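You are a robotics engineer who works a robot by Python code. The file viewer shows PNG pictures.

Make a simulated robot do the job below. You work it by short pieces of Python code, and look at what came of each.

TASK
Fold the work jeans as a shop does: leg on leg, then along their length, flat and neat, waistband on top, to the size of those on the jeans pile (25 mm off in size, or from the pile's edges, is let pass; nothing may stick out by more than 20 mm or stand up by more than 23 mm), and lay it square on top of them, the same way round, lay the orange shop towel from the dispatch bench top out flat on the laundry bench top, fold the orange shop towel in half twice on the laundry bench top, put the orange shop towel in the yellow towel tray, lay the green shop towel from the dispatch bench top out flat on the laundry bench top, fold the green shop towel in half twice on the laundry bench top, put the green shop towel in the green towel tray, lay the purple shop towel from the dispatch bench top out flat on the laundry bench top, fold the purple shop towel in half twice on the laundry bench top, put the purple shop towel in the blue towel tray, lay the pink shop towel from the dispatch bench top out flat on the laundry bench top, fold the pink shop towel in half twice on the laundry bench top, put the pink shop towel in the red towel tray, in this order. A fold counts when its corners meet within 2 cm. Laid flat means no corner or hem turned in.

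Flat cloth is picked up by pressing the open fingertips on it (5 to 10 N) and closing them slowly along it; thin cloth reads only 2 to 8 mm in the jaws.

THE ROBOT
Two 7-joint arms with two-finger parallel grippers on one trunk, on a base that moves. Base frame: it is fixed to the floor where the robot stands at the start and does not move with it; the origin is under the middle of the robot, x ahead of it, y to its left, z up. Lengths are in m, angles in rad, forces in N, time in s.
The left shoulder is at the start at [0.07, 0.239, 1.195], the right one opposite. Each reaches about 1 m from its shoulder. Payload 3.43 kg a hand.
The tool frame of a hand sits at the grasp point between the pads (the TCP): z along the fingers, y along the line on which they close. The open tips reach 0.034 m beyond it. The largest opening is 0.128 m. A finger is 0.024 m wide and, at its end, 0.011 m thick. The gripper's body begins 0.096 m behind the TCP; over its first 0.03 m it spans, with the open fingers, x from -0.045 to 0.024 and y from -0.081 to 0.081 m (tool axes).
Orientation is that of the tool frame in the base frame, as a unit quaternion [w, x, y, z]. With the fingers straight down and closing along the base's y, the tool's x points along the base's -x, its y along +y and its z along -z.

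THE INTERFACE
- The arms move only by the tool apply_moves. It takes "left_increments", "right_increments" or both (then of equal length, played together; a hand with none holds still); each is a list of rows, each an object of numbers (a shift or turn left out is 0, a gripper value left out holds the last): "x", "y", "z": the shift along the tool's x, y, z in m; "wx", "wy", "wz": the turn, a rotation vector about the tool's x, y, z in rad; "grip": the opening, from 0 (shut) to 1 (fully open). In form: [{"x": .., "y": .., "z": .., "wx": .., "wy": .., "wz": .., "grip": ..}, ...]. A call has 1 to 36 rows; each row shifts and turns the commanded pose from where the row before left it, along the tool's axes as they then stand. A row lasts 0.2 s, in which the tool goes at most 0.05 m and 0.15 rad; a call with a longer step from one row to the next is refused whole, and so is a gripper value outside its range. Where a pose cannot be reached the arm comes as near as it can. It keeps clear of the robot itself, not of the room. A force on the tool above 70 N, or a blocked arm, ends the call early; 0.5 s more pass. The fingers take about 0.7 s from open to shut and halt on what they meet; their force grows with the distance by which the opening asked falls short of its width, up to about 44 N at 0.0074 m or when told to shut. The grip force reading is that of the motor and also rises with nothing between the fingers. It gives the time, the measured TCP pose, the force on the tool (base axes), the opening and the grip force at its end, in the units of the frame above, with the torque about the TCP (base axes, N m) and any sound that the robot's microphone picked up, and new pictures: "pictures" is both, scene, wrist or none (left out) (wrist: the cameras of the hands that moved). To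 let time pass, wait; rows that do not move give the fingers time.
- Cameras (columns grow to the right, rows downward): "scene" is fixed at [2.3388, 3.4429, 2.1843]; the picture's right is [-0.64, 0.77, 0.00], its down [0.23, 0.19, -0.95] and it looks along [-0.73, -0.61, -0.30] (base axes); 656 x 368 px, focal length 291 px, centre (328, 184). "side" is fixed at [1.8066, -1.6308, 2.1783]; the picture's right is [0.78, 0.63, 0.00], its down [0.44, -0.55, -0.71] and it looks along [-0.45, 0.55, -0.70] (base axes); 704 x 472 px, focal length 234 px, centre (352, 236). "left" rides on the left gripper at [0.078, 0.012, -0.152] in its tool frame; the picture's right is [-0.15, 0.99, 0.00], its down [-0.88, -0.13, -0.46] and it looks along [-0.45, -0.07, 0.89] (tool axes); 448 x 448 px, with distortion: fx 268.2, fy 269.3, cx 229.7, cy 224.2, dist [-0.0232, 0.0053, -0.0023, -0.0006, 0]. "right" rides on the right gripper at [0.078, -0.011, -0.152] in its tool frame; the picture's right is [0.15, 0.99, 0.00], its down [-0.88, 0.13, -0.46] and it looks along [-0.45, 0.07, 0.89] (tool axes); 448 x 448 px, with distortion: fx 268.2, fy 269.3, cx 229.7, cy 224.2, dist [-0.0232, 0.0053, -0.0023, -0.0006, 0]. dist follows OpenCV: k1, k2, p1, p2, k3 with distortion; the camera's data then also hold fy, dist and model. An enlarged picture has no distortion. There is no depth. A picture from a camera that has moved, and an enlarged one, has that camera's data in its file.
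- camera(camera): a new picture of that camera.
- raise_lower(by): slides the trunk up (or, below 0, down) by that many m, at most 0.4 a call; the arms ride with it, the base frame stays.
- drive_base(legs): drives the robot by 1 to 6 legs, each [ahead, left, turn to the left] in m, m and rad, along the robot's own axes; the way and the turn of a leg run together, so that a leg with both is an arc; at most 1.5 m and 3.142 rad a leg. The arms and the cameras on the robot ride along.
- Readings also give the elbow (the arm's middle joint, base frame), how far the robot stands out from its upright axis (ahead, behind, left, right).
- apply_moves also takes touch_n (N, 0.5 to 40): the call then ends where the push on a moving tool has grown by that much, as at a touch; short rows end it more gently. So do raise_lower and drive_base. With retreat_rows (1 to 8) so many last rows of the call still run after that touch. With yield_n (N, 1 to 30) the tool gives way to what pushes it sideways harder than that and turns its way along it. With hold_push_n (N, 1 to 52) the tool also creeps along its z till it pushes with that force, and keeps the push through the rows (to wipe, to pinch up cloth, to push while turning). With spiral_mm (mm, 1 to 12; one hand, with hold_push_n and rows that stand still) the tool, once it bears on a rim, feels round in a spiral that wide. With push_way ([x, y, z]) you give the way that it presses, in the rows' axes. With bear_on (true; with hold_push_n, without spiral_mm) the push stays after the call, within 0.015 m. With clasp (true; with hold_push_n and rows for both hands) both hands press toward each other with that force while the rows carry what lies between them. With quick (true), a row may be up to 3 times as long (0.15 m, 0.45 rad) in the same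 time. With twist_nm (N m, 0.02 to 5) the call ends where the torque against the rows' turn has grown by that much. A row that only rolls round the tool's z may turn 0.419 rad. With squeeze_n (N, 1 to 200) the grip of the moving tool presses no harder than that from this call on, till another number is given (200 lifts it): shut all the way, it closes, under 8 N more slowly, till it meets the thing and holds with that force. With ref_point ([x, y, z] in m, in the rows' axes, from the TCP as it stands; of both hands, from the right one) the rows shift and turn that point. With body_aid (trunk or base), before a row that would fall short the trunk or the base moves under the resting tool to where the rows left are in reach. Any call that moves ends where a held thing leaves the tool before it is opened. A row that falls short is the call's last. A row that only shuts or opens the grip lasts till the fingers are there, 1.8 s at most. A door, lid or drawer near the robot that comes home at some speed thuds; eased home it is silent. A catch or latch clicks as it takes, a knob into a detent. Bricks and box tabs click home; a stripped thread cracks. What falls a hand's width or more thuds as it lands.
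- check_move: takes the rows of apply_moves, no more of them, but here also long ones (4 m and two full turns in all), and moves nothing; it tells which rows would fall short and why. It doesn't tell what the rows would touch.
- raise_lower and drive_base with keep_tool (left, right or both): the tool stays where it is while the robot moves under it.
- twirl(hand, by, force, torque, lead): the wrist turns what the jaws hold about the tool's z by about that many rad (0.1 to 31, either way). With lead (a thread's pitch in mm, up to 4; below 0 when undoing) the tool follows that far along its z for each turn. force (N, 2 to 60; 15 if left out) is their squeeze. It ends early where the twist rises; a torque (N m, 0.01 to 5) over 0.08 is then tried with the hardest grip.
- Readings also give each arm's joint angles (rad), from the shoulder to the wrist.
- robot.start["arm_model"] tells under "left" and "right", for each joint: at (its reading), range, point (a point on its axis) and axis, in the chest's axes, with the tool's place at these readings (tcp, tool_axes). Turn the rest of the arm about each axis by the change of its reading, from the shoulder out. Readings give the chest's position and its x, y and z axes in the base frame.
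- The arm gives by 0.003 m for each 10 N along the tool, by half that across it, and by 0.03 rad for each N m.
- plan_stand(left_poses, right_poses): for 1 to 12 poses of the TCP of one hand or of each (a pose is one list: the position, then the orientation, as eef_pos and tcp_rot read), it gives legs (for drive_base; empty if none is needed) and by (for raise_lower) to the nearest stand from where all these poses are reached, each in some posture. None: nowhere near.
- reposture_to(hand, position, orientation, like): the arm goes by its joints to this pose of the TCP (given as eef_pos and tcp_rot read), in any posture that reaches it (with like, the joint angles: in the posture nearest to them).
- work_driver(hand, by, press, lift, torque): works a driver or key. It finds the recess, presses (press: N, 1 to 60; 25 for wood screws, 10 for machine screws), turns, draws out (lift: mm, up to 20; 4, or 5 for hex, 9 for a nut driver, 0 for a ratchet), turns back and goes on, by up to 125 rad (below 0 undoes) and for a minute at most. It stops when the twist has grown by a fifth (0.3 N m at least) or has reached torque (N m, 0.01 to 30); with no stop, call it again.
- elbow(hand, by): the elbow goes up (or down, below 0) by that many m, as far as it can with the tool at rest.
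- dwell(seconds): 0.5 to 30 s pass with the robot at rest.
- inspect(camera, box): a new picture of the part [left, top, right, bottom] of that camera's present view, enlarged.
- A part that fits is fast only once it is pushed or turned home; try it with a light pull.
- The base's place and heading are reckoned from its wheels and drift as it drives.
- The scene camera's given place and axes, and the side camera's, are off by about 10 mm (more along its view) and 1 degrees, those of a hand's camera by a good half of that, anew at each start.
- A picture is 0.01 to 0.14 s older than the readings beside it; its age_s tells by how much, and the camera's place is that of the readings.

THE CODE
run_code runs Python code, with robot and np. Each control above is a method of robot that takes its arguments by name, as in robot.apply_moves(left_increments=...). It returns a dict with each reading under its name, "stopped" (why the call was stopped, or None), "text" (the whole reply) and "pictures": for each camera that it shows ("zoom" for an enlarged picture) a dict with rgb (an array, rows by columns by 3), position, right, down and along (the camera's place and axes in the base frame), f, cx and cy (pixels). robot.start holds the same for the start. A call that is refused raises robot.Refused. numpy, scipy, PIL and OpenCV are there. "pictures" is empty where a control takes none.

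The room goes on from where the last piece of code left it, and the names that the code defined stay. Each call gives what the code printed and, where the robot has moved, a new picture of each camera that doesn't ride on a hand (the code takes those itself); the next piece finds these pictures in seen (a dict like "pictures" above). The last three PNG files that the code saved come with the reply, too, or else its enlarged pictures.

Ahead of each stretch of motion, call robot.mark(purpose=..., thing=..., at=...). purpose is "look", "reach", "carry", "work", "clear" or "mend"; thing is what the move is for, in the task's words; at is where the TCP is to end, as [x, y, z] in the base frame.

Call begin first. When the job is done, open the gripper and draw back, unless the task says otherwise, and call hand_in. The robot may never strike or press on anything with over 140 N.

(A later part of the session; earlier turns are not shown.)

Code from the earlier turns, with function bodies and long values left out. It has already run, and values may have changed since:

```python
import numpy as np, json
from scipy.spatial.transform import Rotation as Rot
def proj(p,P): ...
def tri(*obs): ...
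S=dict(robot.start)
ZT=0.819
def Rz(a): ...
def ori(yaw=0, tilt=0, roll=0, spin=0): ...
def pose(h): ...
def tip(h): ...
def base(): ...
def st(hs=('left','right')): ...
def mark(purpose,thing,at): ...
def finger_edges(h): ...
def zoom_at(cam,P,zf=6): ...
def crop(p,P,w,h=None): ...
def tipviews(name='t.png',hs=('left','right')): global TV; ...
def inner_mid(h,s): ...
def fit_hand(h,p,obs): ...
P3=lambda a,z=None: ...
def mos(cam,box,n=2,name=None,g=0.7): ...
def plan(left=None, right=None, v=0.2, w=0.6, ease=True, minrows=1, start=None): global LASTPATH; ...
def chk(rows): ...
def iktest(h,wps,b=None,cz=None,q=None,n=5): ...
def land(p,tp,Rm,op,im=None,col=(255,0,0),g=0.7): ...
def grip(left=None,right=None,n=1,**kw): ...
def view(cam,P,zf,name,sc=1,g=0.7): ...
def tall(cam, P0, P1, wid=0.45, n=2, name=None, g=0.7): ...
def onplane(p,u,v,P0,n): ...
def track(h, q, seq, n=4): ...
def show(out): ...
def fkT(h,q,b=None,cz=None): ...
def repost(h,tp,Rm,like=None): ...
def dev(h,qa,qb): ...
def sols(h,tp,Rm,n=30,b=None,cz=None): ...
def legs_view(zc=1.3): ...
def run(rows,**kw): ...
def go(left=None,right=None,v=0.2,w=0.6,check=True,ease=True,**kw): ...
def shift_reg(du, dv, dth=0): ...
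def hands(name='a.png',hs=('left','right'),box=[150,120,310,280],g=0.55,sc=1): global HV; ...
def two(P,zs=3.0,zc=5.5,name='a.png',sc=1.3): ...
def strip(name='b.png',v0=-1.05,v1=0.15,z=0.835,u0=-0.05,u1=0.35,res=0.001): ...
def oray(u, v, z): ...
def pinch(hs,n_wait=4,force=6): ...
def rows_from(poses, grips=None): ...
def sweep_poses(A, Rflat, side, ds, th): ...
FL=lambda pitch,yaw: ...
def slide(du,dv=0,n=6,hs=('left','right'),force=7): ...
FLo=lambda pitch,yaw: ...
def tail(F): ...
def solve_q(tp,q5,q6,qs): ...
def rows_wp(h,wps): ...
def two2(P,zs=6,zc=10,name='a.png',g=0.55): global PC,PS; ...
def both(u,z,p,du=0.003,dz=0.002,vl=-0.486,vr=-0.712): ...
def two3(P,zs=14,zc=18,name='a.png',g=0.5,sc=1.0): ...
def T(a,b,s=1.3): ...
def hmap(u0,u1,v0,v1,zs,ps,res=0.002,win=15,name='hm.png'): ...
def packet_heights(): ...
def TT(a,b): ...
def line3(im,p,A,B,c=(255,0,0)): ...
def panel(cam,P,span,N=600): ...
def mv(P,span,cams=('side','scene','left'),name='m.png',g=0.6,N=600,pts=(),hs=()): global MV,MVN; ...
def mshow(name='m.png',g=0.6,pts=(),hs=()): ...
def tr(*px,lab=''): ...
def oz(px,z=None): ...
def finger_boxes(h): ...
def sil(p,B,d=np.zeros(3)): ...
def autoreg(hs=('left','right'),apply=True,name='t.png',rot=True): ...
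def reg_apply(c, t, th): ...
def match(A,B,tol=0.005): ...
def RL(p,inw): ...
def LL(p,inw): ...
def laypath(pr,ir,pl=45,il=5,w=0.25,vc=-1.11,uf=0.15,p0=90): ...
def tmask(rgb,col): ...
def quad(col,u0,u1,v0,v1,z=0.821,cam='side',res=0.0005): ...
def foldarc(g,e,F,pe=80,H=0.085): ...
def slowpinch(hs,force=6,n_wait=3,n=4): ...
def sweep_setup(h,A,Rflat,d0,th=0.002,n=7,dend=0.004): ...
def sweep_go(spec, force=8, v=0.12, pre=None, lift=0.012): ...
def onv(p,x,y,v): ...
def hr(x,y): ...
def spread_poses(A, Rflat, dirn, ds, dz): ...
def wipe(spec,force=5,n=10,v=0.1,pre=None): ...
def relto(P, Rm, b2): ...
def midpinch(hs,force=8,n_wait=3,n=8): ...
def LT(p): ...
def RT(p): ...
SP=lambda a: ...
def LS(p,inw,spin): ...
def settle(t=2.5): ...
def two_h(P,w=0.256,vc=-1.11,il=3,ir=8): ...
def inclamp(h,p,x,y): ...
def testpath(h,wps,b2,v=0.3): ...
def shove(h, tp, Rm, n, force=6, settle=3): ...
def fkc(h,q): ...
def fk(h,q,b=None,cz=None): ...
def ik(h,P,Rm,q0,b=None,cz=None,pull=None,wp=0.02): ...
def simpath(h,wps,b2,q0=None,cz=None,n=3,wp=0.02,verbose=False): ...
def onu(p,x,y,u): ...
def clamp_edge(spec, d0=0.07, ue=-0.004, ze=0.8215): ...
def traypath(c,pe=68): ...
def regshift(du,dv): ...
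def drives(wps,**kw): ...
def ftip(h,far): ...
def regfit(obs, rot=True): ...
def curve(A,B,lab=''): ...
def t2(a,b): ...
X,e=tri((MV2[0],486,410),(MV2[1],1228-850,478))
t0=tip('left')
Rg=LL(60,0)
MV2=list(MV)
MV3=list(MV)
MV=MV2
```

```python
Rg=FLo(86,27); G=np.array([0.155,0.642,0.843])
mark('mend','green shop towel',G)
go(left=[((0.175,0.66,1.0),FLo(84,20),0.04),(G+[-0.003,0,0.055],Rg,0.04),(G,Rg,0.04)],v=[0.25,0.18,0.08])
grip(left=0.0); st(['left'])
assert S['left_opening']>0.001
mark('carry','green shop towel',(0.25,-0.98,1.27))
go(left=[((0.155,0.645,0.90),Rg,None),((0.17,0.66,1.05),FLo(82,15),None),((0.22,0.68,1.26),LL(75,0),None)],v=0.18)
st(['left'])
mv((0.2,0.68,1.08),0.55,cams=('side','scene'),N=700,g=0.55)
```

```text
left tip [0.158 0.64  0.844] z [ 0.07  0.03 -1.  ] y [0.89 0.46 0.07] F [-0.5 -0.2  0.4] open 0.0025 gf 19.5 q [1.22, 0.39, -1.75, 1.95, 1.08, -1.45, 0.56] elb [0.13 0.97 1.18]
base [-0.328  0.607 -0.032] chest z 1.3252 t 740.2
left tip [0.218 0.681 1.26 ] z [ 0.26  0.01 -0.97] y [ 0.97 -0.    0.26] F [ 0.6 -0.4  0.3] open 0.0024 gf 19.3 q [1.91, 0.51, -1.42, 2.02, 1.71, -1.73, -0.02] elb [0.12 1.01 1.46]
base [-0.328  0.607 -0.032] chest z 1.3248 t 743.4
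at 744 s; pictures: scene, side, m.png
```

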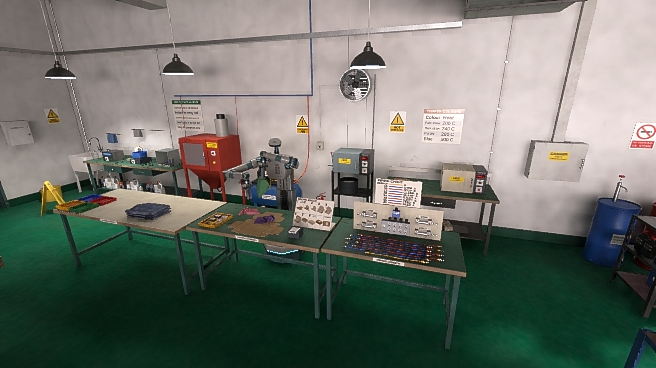

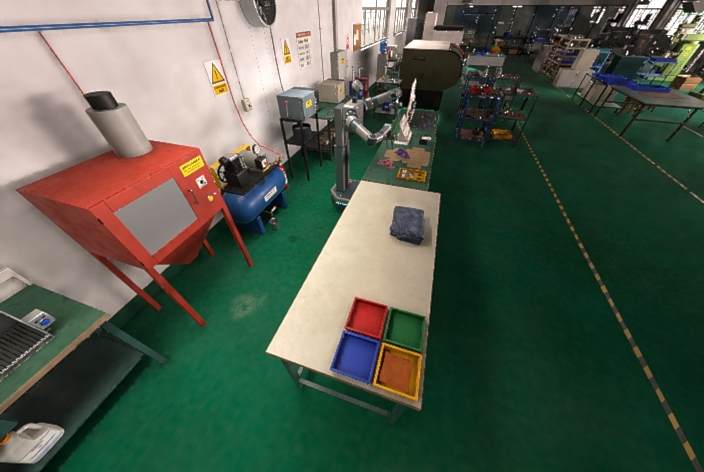

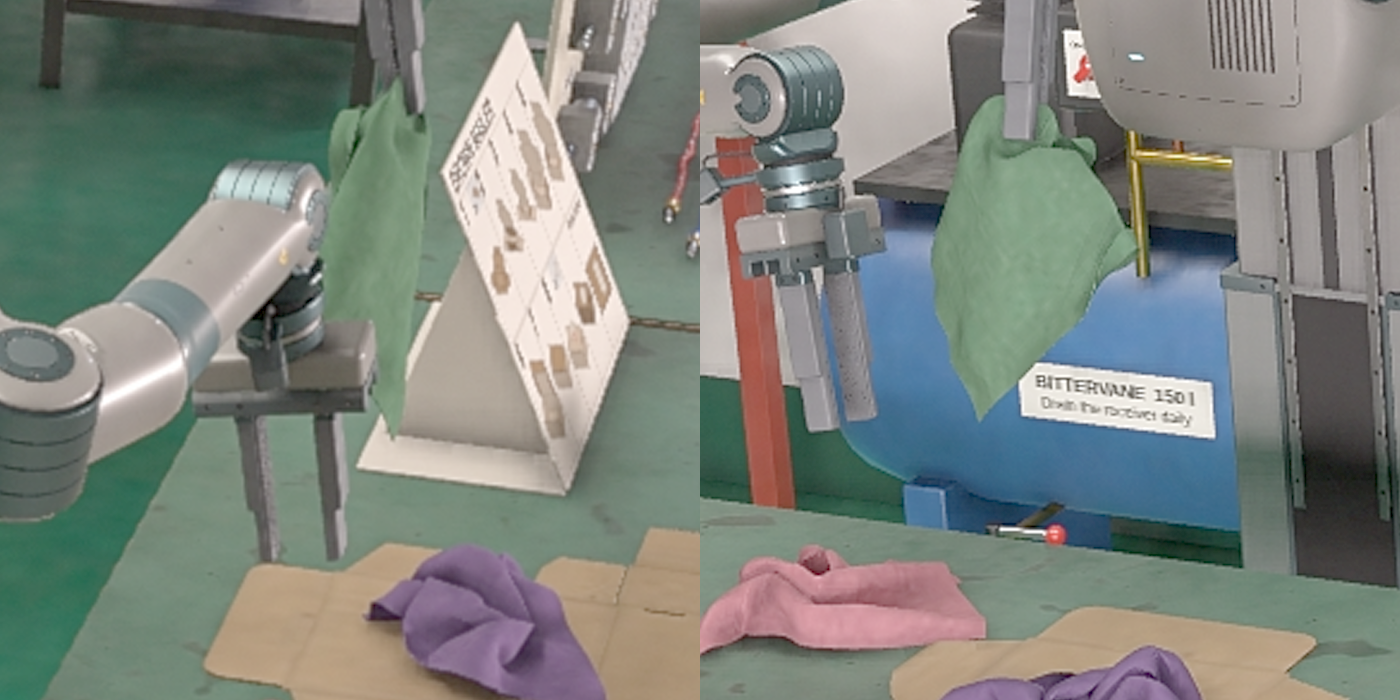

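```python
drives([(-0.385,-0.25,-1),(-0.41,-1.11,0)])
st()
tipviews()
```

```text
left tip [ 0.131 -0.995  1.26 ] z [ 0.26  0.01 -0.97] y [0.96 0.04 0.26] F [-0.6 -0.3 -0.7] open 0.0024 gf 19.4 q [1.91, 0.52, -1.42, 2.02, 1.71, -1.72, -0.02] elb [ 0.02 -0.67  1.46]
right tip [ 0.131 -1.19   0.999] z [ 0.16  0.21 -0.96] y [-0.99 -0.01 -0.17] F [ 0.5 -0.7 -0.5] open 0.04 gf 0.1 q [1.28, 0.68, -1.38, 2.12, 1.24, -1.45, -0.18] elb [ 0.   -1.58  1.23]
base [-0.413 -1.093  0.009] chest z 1.3255 t 755.0
at 756 s; pictures: scene, side, t.png
```

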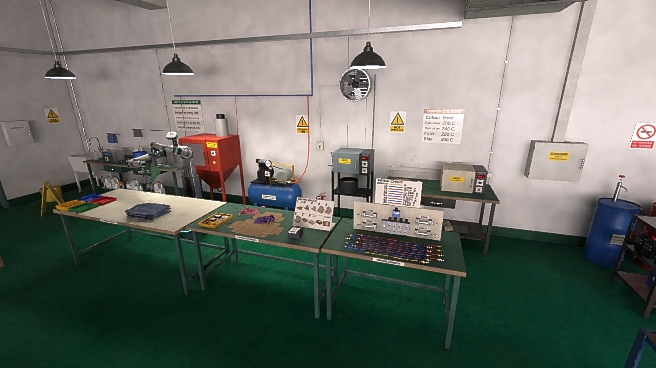

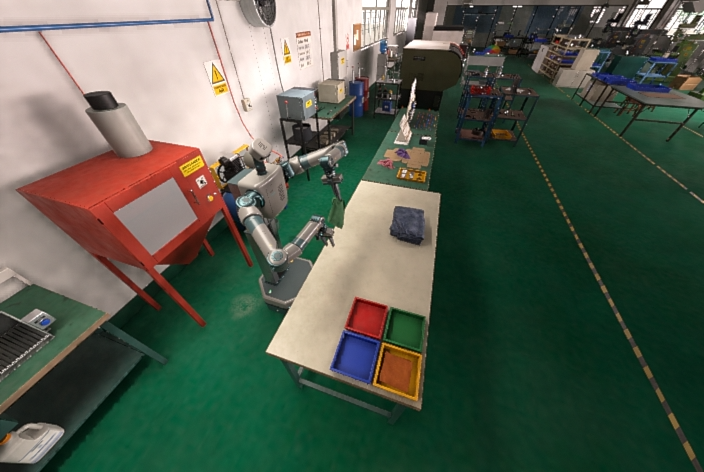

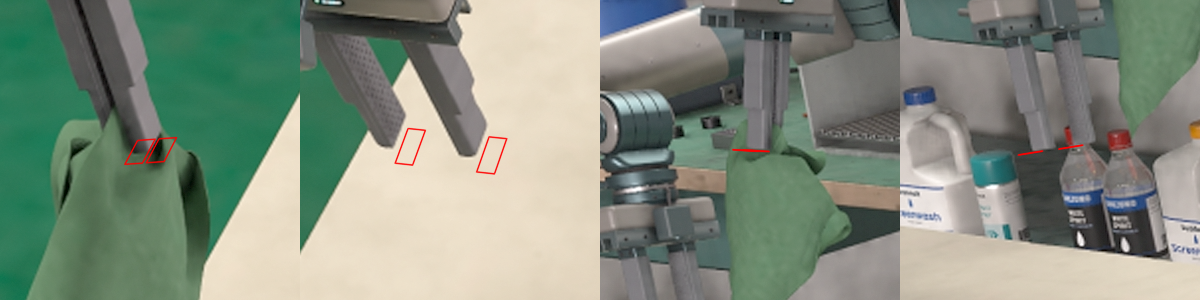

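```python
def regoff(d,rot=True): regfit([(TV[c,h],tip(h),proj(TV[c,h],tip(h))+np.array(o)) for (c,h),o in d.items()],rot)
regoff({('side','right'):(-21.5,-14.5),('side','left'):(-15,-8),('scene','right'):(10,-4.5),('scene','left'):(9,0)})
tipviews(); st()
mv((0.13,-0.99,1.13),0.36,cams=('side','scene','left'),g=0.55)
```

```text
reg [-0.0121  0.0149 -0.0195] res [ 1.3  3.8  0.6  0.6  3.8  1.2  2.1 -2.  -1.9]
left tip [ 0.121 -0.991  1.26 ] z [ 0.26  0.01 -0.97] y [0.97 0.02 0.26] F [-0.7 -0.3 -0.7] open 0.0024 gf 19.4 q [1.91, 0.52, -1.42, 2.02, 1.71, -1.72, -0.02] elb [ 0.02 -0.66  1.46]
right tip [ 0.116 -1.186  0.999] z [ 0.17  0.21 -0.96] y [-0.99  0.01 -0.17] F [ 0.5 -0.7 -0.5] open 0.04 gf 0.1 q [1.28, 0.68, -1.38, 2.12, 1.24, -1.45, -0.18] elb [-0.02 -1.57  1.23]
base [-0.425 -1.078 -0.01 ] chest z 1.3255 t 755.0
at 758 s; pictures: t.png, m.png
```

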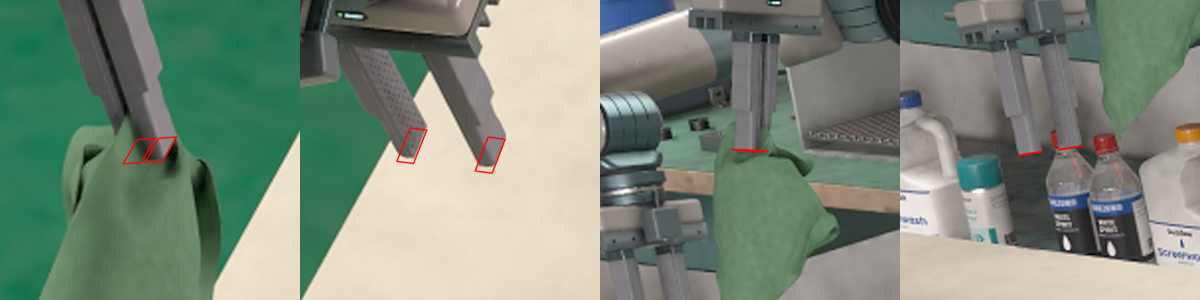

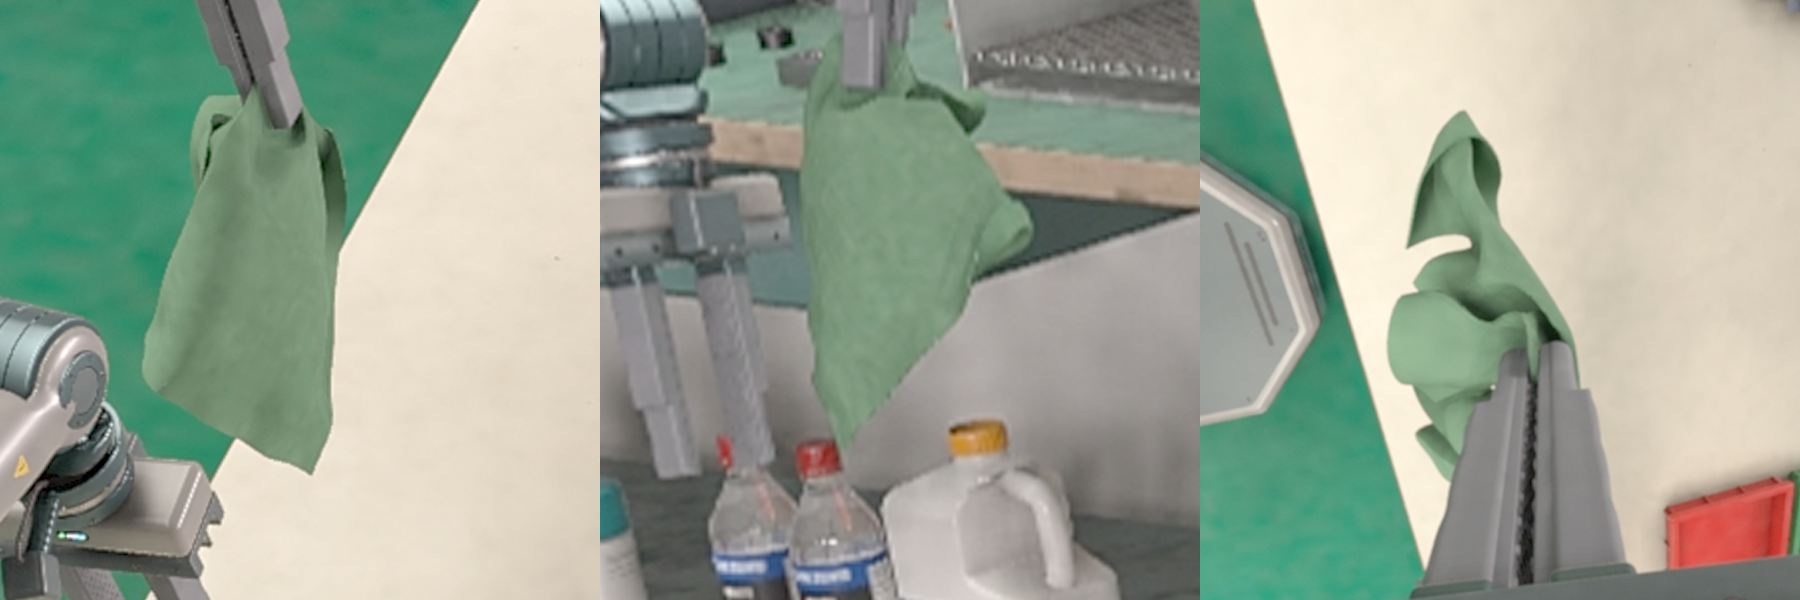

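```python
for p in ((1256,3),(1340,287),(1419,553)): print(np.round(oz(p,ZT),4))
print('red far-left rim',np.round(oz((1793,480),0.858),3),'near-left',np.round(oz((1667,510),0.858),3))
Cn=tr((313,474),(845,450),lab='low corner')
curve([(270,452),(220,425),(170,398)],[(845,450),(828,415),(812,378)],'hem a')
curve([(322,450),(332,420),(335,350)],[(845,450),(865,412),(910,368),(960,315),(975,275)],'hem b')
```

```text
[ 0.001  -0.7623  0.819 ]
[-1.0000e-03 -1.0155e+00  8.1900e-01]
[-0.0035 -1.3951  0.819 ]
red far-left rim [ 0.578 -1.418  0.858] near-left [ 0.362 -1.408  0.858]
low corner [ 0.15  -1.036  1.036] [0.0016, 0.0016]
hem a (270, 452) [813. 380.] [ 0.136 -1.066  1.074] 0.0
hem a (220, 425) [812. 378.] [ 0.116 -1.074  1.081] 0.0144
hem a (170, 398) [812. 378.] [ 0.097 -1.082  1.087] 0.0291
hem b (322, 450) [850. 441.] [ 0.154 -1.024  1.045] 0.0
hem b (332, 420) [860. 422.] [ 0.156 -1.011  1.059] 0.0
hem b (335, 350) [901. 377.] [ 0.148 -0.98   1.088] 0.0001
at 758 s; pictures: none, as the robot has not moved
```

```python
Rg=ori(68,120); G=Cn+[0,0.008,0.029]; zg=Rg[:,2]
mark('reach','green shop towel',G)
W=[((0.125,-1.16,1.005),ori(72,55),0.038),((0.13,-1.125,1.018),ori(68,100),0.036),(G-0.06*zg,Rg,0.035)]
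print(chk(plan(right=W+[(G,Rg,0.035)],v=0.15,w=0.7))['text'][:200])
go(right=W,v=0.15,w=0.7)
st(['right'])
```

```text
every row is in reach
right tip [ 0.13  -1.075  1.036] z [0.32 0.8  0.5 ] y [-0.93  0.38 -0.  ] F [0.1 1.3 0.4] open 0.0351 gf 0.1 q [0.13, 0.24, -0.39, 1.6, 2.48, -0.9, -1.96] elb [-0.28 -1.41  0.91]
base [-0.425 -1.078 -0.01 ] chest z 1.3249 t 762.0
at 762 s; pictures: scene, side
```

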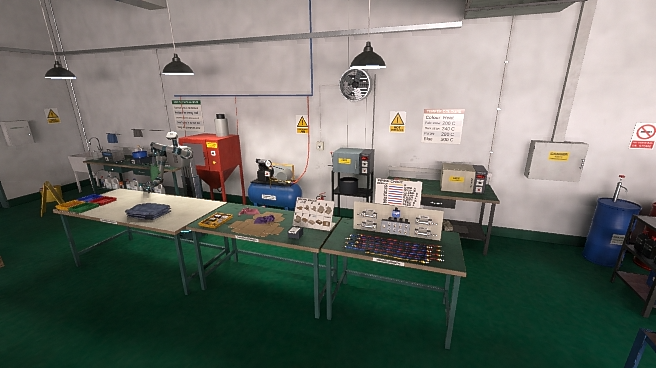

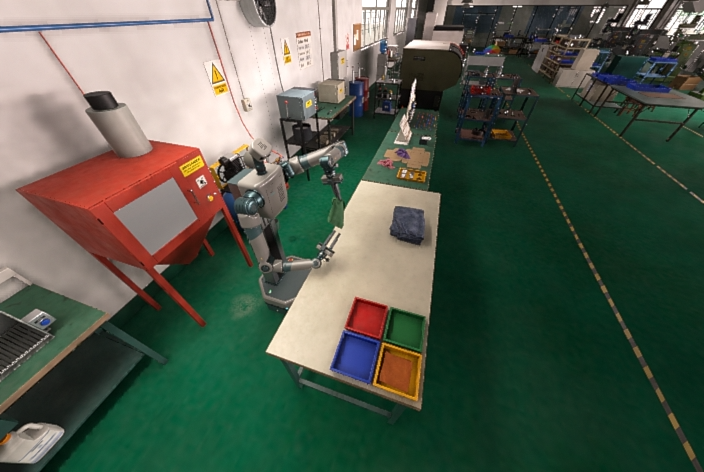

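```python
mv(Cn+[0,0,0.015],0.16,cams=('side','scene','right'),g=0.55,hs=('right',),pts=[Cn,G])
```

```text
at 762 s; pictures: m.png
```

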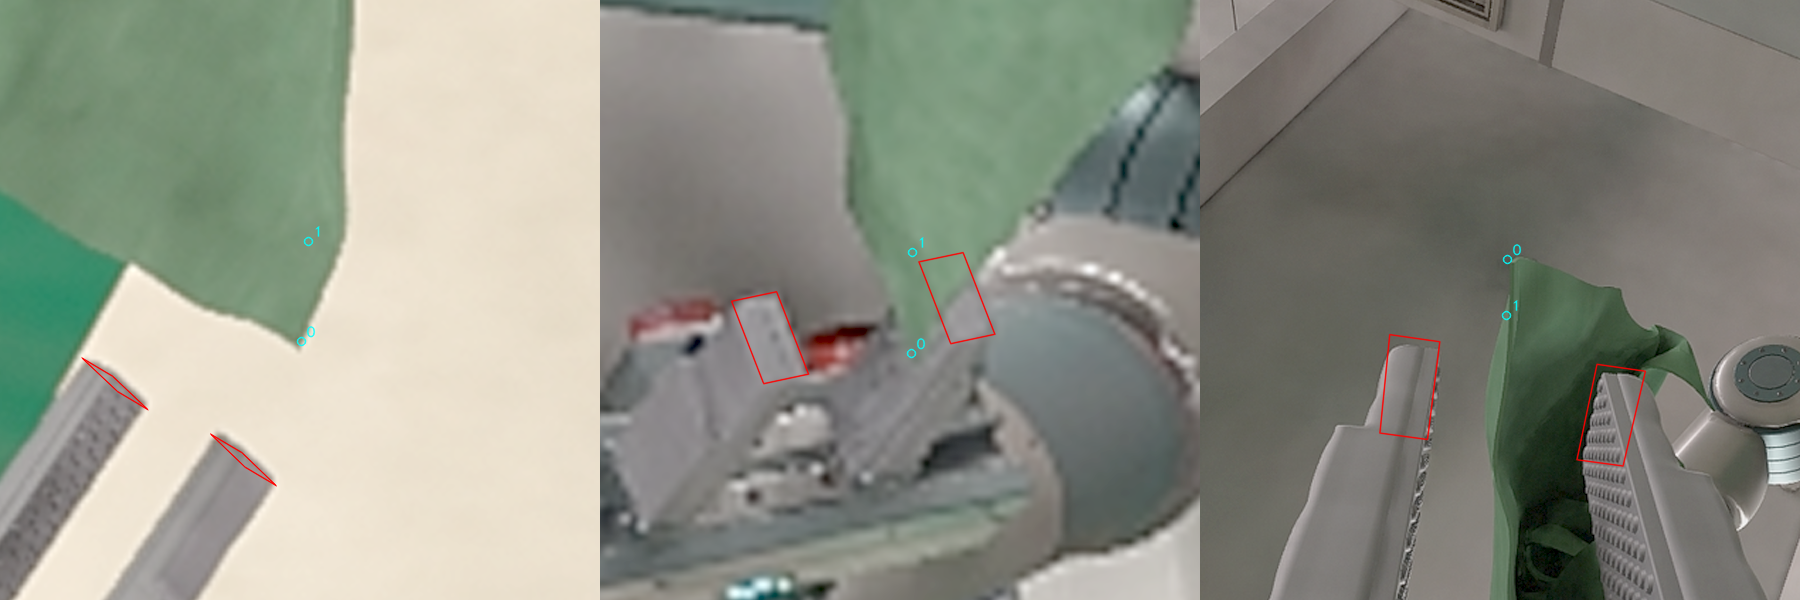

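```python
G=G+[-0.002,0,0]
go(right=[(G,Rg,0.035)],v=0.08)
grip(right=0.0); run({'right':[dict()]}); st(['right'])
mv(G,0.14,cams=('side','scene','right'),g=0.55)
```

```text
right tip [ 0.148 -1.028  1.063] z [0.33 0.8  0.5 ] y [-0.93  0.37  0.01] F [-1.   0.5 -0.4] open 0.0023 gf 43.4 q [0.19, 0.19, -0.46, 1.62, 2.43, -0.78, -1.92] elb [-0.25 -1.39  0.92]
base [-0.425 -1.078 -0.01 ] chest z 1.3256 t 764.5
at 765 s; pictures: scene, side, m.png
```

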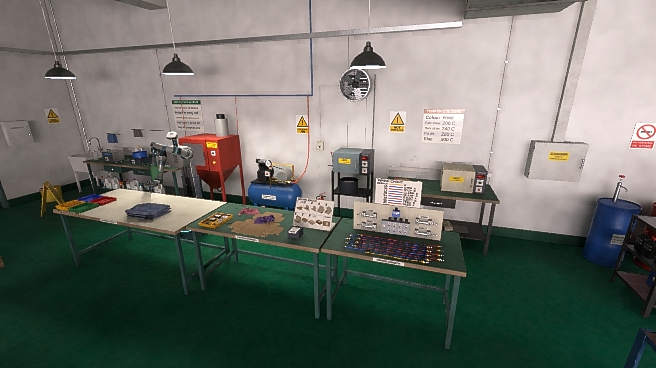

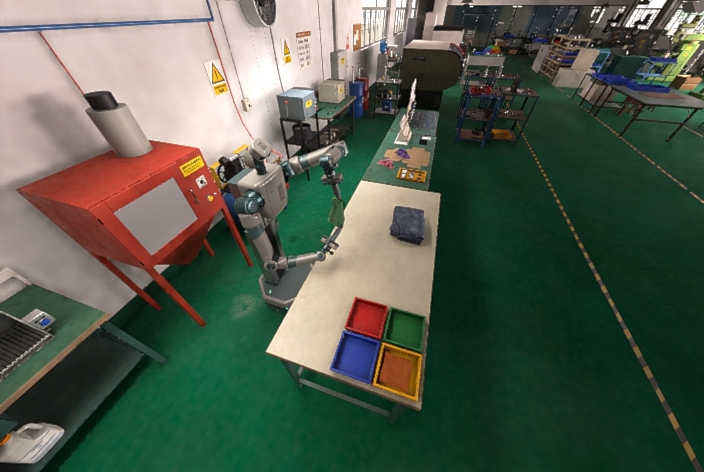

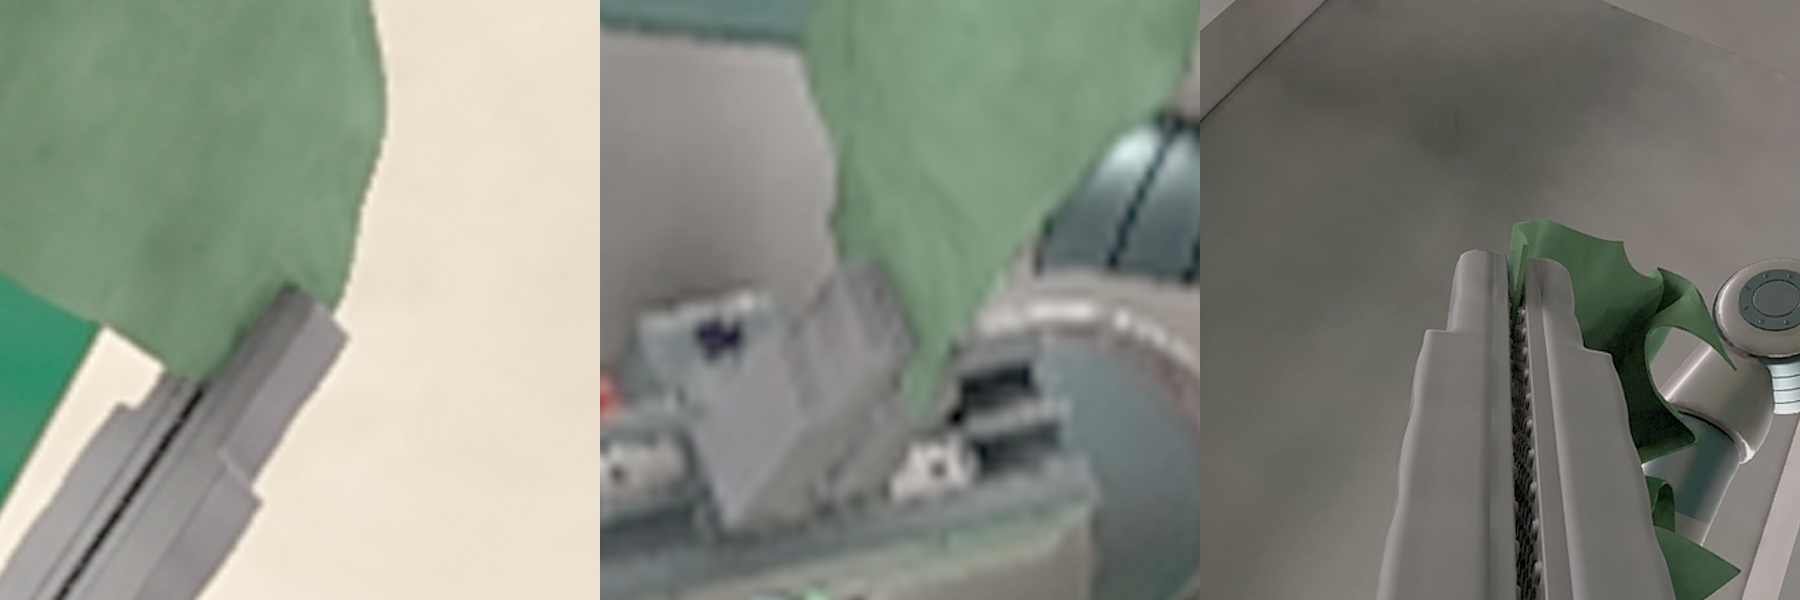

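```python
assert 0.001<S['right_opening']<0.004
for s in (35,-35): print(s,np.degrees(Rot.from_matrix(ori(35,65,0,s).T@RL(80,8)).magnitude()))
sg=35 if Rot.from_matrix(ori(35,65,0,35).T@RL(80,8)).magnitude()<Rot.from_matrix(ori(35,65,0,-35).T@RL(80,8)).magnitude() else -35
WR=[((0.18,-1.09,1.11),ori(45,92),None),((0.21,-1.15,1.19),ori(35,65,0,sg),None),((0.22,-1.17,1.265),RL(75,15),None)]
WL=[((0.17,-0.98,1.24),LL(75,8),None),((0.19,-0.98,1.19),LL(72,20),None),((0.20,-1.03,1.12),LL(68,35),None)]
print(chk(plan(right=WR+[((0.2,-1.235,1.16),RL(75,8),None),((0.05,-1.235,0.84),RL(45,5),None)],v=0.2,w=0.7))['text'][:200])
print(simpath('right',[w[:2] for w in WR],(base()[0],base()[1],np.degrees(base()[2])),verbose=True)[0])
print(chk(plan(right=WR,left=WL,v=0.15,w=0.7))['text'][:200])
```

```text
35 101.32196277306893
-35 55.75587195873792
every row is in reach
    [ 0.4   0.62 -0.79  2.2   0.11 -0.41  0.62] [-0.2  -1.55  1.  ]
    [ 1.2   0.82 -1.18  2.34  0.59 -1.06  0.35] [-0.06 -1.61  1.23]
    [ 1.91  0.6  -1.54  1.74  1.76 -1.39 -0.44] [-0.01 -1.53  1.45]
[0.32, 0.17, 0.31]
every row is in reach
at 765 s; pictures: scene, side
```

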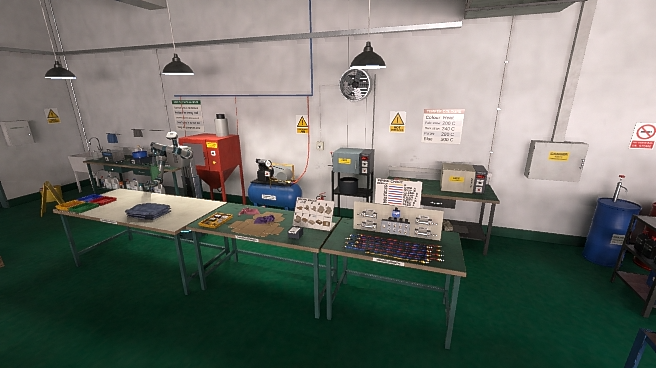

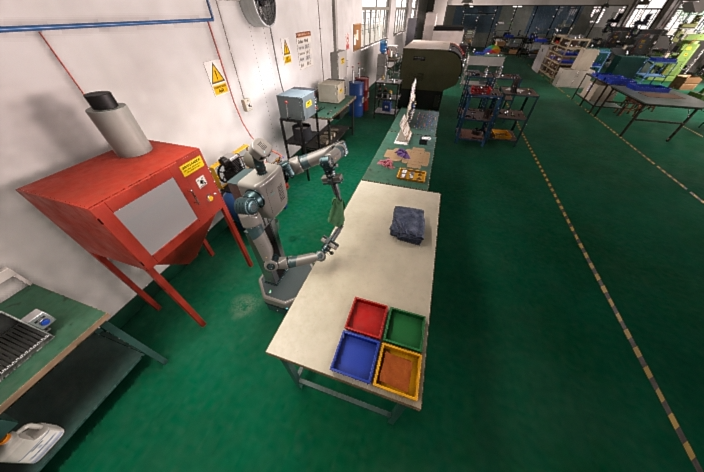

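```python
mark('work','green shop towel',(0.22,-1.17,1.265))
go(right=WR,left=WL,v=0.15,w=0.7)
grip(left=0.035)
go(left=[((0.165,-0.99,1.10),ori(-60,60),0.035),((0.125,-1.0,1.05),ori(-52,95),0.035)],v=0.15,w=0.7)
st()
```

```text
left tip [ 0.124 -1.001  1.049] z [ 0.61 -0.79  0.09] y [0.79 0.62 0.  ] F [-0.3 -0.1  0.5] open 0.0343 gf 0.1 q [0.17, 0.83, -0.72, 2.14, 0.24, 0.02, 0.47] elb [-0.27 -0.54  1.03]
right tip [ 0.222 -1.168  1.267] z [ 0.25  0.26 -0.93] y [-0.96  0.   -0.26] F [-0.4  0.3  0.6] open 0.0023 gf 43.9 q [1.46, 0.42, -0.84, 1.73, 1.4, -1.92, -0.43] elb [ 0.04 -1.48  1.31]
base [-0.425 -1.078 -0.01 ] chest z 1.3249 t 774.6
at 775 s; pictures: scene, side
```

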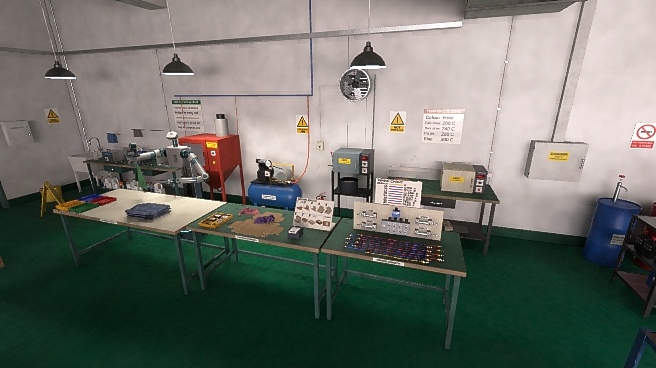

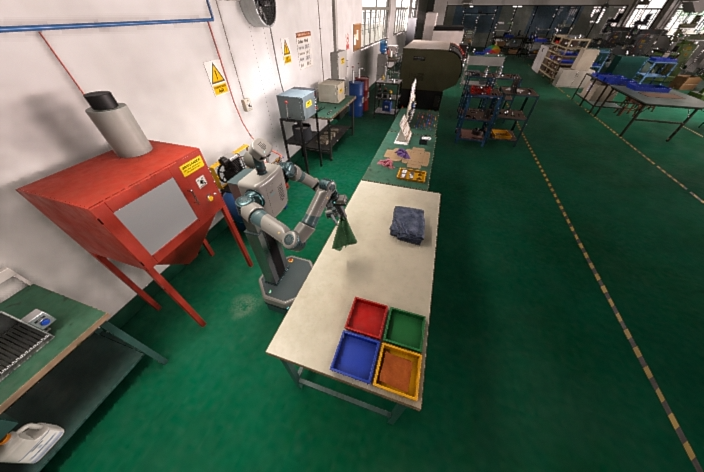

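```python
mv((0.22,-1.16,1.07),0.48,cams=('side','scene','left'),g=0.55)
hands('a.png',hs=('right',),box=[90,60,380,350],sc=1.5)
```

```text
at 779 s; pictures: m.png, a.png
```

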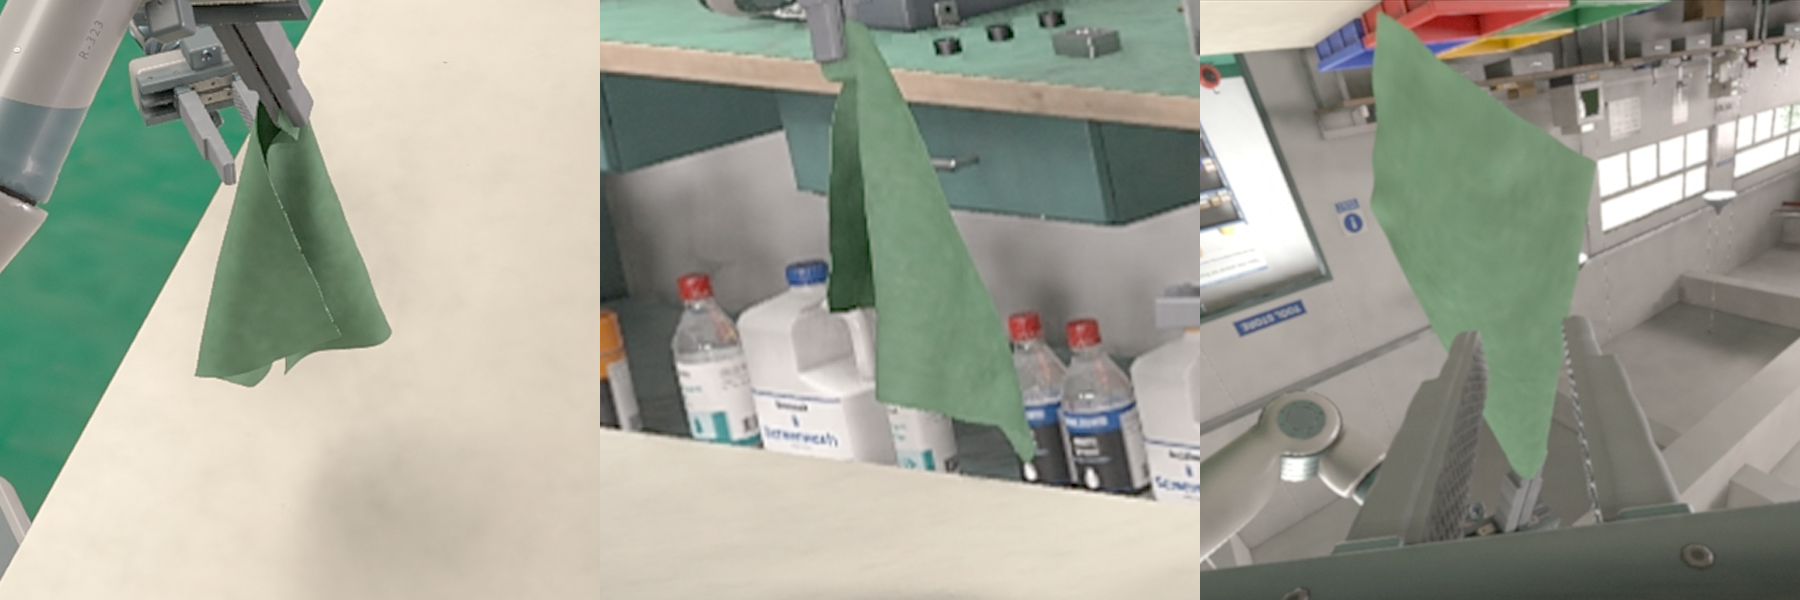

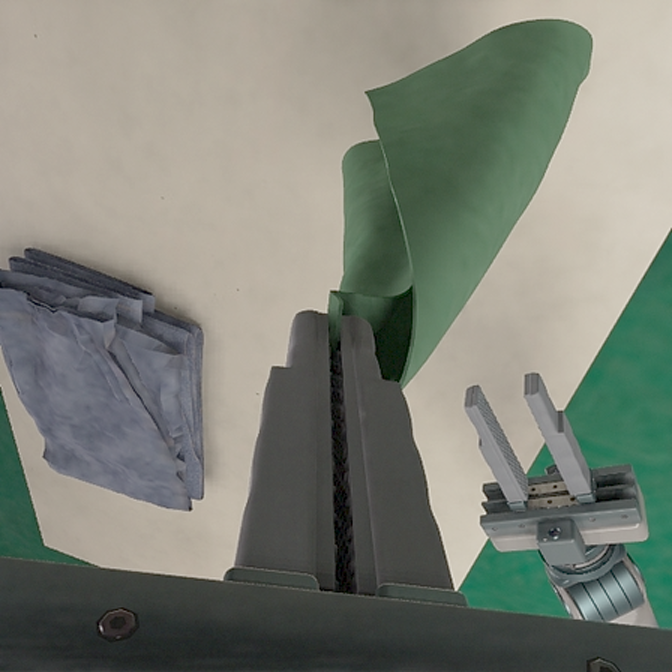

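```python
mv((0.21,-1.17,1.02),0.34,cams=('side','scene','right'),g=0.5,N=620)
```

```text
at 781 s; pictures: m.png
```

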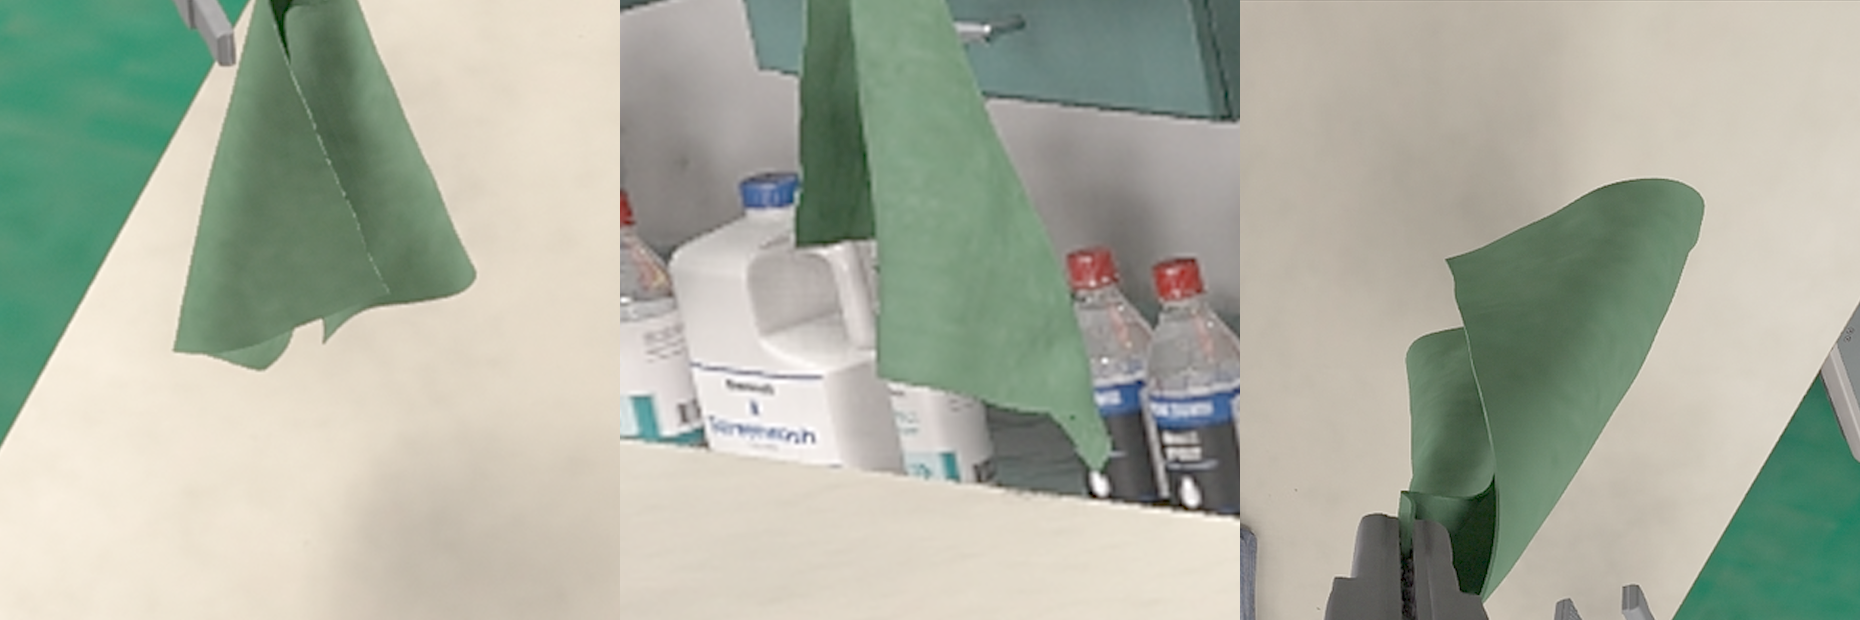

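```python
C1=tr((388,293),(797,247),(1446,258),lab='corner 1')
match({'s2':(324,344),'s3':(262,370),'s4':(174,351),'s5':(476,275)},{'c_low':(1102,470),'c2':(880,376),'c3':(1060,412)},tol=0.006)
h1=curve([(370,255),(345,195),(315,125),(292,65)],[(1446,258),(1458,300),(1470,350),(1488,410),(1497,480),(1498,540),(1490,595)],'upper hem')
h2=curve([(1480,248),(1520,232),(1560,210),(1600,189),(1650,178)],[(388,293),(340,312),(290,330),(240,347),(174,351)],'lower hem')
```

```text
corner 1 [ 0.262 -1.192  1.07 ] [0.0013, 0.0011, 0.0017]
s2 c_low [ 0.189 -1.102  0.922] 0.0056 d to L 0.175 R 0.353
s3 c_low [ 0.162 -1.13   0.914] 0.001 d to L 0.191 R 0.360
s3 c3 [ 0.168 -1.151  0.944] 0.0059 d to L 0.188 R 0.327
s5 c2 [ 0.288 -1.112  1.013] 0.0014 d to L 0.201 R 0.268
upper hem (370, 255) [1457.  298.] [ 0.25  -1.182  1.087] 0.0
upper hem (345, 195) [1466.  334.] [ 0.236 -1.182  1.127] 0.0
upper hem (315, 125) [1482.  392.] [ 0.219 -1.177  1.167] 0.0
upper hem (292, 65) [1493.  446.] [ 0.208 -1.176  1.204] 0.0001
lower hem (1480, 248) [356. 306.] [ 0.247 -1.2    1.066] 0.0001
lower hem (1520, 232) [321. 319.] [ 0.231 -1.21   1.06 ] 0.0001
lower hem (1560, 210) [285. 332.] [ 0.216 -1.222  1.058] 0.0002
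lower hem (1600, 189) [253. 343.] [ 0.201 -1.233  1.056] 0.0
lower hem (1650, 178) [213. 349.] [ 0.182 -1.241  1.053] 0.0
at 781 s; pictures: none, as the robot has not moved
```

```python
bb=(base()[0],base()[1],np.degrees(base()[2])); Rh=pose('right')[1]; th0=tip('right'); off=C1-th0
def spinpath(P,s,lean=0.5):
    ax=np.cross(Rh[:,2],[0,0,-1.]); W=[]
    for f in (0.33,0.66,1.0):
        W.append((th0+f*(np.array(P)-th0),Rz(np.radians(s*f))@Rot.from_rotvec(ax*(1-lean)*f).as_matrix()@Rh,None))
    return W
for P in [(0.22,-1.17,1.27),(0.22,-1.28,1.27),(0.22,-1.05,1.27)]:
    for s in (-175,-195):
        W=spinpath(P,s); c=chk(plan(right=W,v=0.2,w=0.7))['text'][:130]
        Cc=np.array(P)+Rz(np.radians(s))@off; hd=210+s; Rg=ori(hd,85)
        WL=[(Cc-0.09*Rg[:,2]+[0,0.02,0],ori(hd-25,88),None),(Cc-0.05*Rg[:,2],Rg,None),(Cc+0.027*Rg[:,2],Rg,None)]
        print(P,s,c,'|',simpath('left',[w[:2] for w in WL],bb)[0],chk(plan(left=WL,v=0.2,w=0.7))['text'][:130])
```

```text
(0.22, -1.17, 1.27) -175 every row is in reach | [0.19, 0.0, 0.0] left hand would fall short: row 10, 11, 12 (row 10: the arm would meet the robot's body; short by 0.005 m and 0.07 rad; the last p
(0.22, -1.17, 1.27) -195 every row is in reach | [0.16, 0.2, 0.22] every row is in reach
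(0.22, -1.28, 1.27) -175 every row is in reach | [0.01, -0.05, -0.04] left hand would fall short: row 10, 11, 12, 13, 14, 15 (row 10: the arm would meet the robot's body; short by 0.006 m and 0.052 ra
(0.22, -1.28, 1.27) -195 every row is in reach | [0.22, 0.02, 0.04] left hand would fall short: row 12 (row 12: the arm would meet the robot's body; short by 0.008 m and 0.052 rad; another posture o
(0.22, -1.05, 1.27) -175 every row is in reach | [0.14, 0.16, 0.18] every row is in reach
(0.22, -1.05, 1.27) -195 every row is in reach | [0.06, 0.13, 0.36] every row is in reach
at 781 s; pictures: scene, side
```

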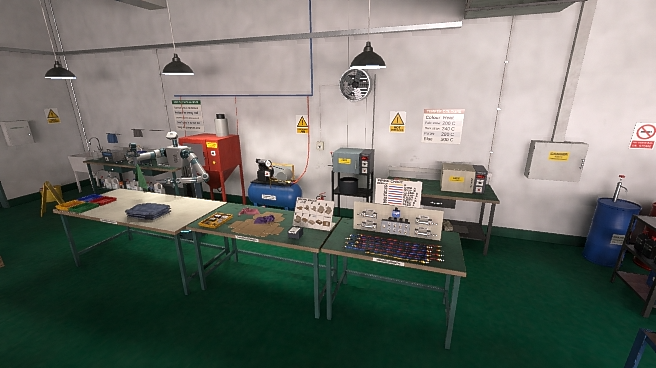

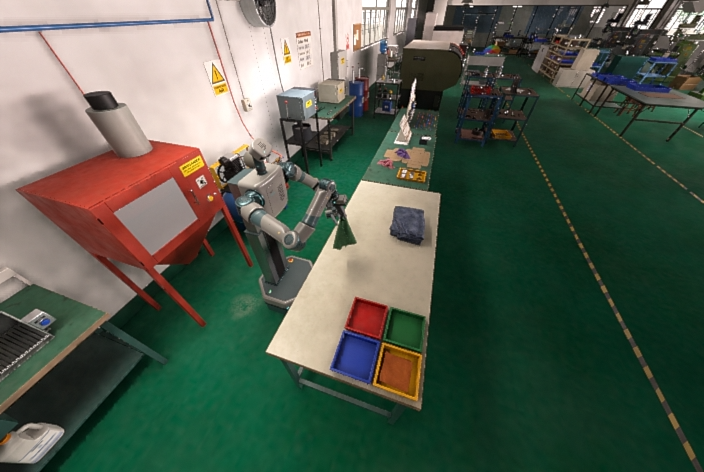

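```python
P=np.array([0.25,-1.08,1.275])
for s in (-215,-208,-200,-195):
    W=spinpath(P,s); c=chk(plan(right=W,v=0.2,w=0.7))['text']
    if c.startswith('every'): break
s=s+5; W=spinpath(P,s); print(s)
Cc=P+Rz(np.radians(s))@off; hd=210+s; Rg=ori(hd,85); pre=Cc-0.10*Rg[:,2]
WL=[((0.115,-1.0,1.06),ori(-40,92),0.03),((0.112,-1.02,1.07),ori(-15,88),0.03),(pre,Rg,0.028)]
go(right=W,left=WL,v=0.15,w=0.65)
st()
```

```text
-210
left tip [ 0.127 -1.04   1.087] z [ 1.   -0.   -0.09] y [0.   1.   0.01] F [-0.8  0.6  0.1] open 0.0286 gf 0.0 q [-0.09, -0.1, -0.66, 2.37, -0.84, -0.99, 0.44] elb [-0.37 -0.9   0.9 ]
right tip [ 0.25  -1.08   1.275] z [-0.18 -0.05 -0.98] y [ 0.87 -0.47 -0.14] F [ 0.7  0.9 -0.5] open 0.0023 gf 44.3 q [2.01, -0.04, -1.9, 0.78, 2.21, -1.82, 2.83] elb [ 0.03 -1.27  1.5 ]
base [-0.425 -1.078 -0.01 ] chest z 1.3236 t 788.8
at 789 s; pictures: scene, side
```

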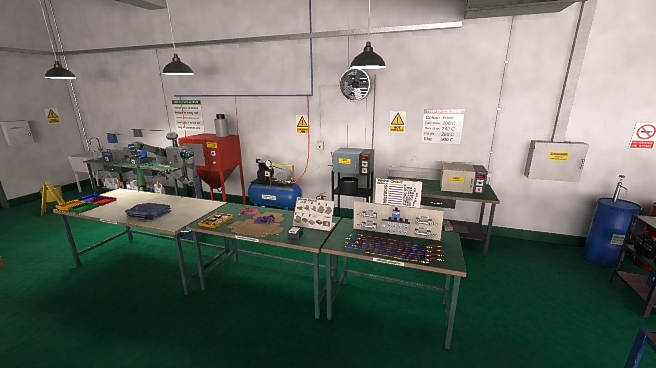

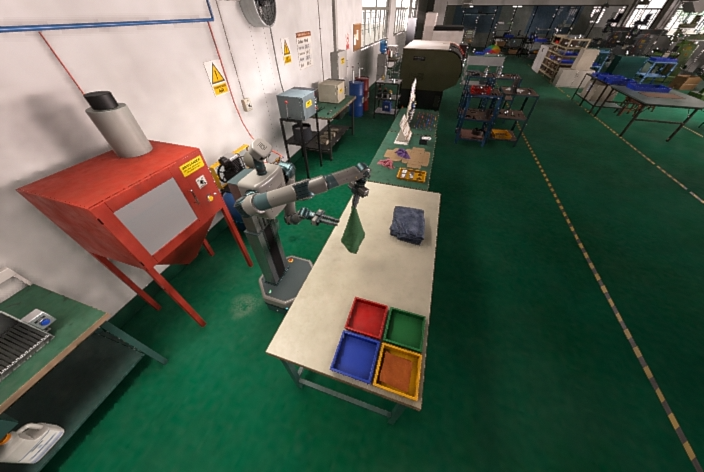

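```python
mv((0.24,-1.07,1.06),0.34,cams=('side','scene','left'),g=0.5,N=620,pts=[Cc])
hands('a.png',hs=('right',),box=[90,60,380,350],sc=1.5)
```

```text
at 792 s; pictures: m.png, a.png
```

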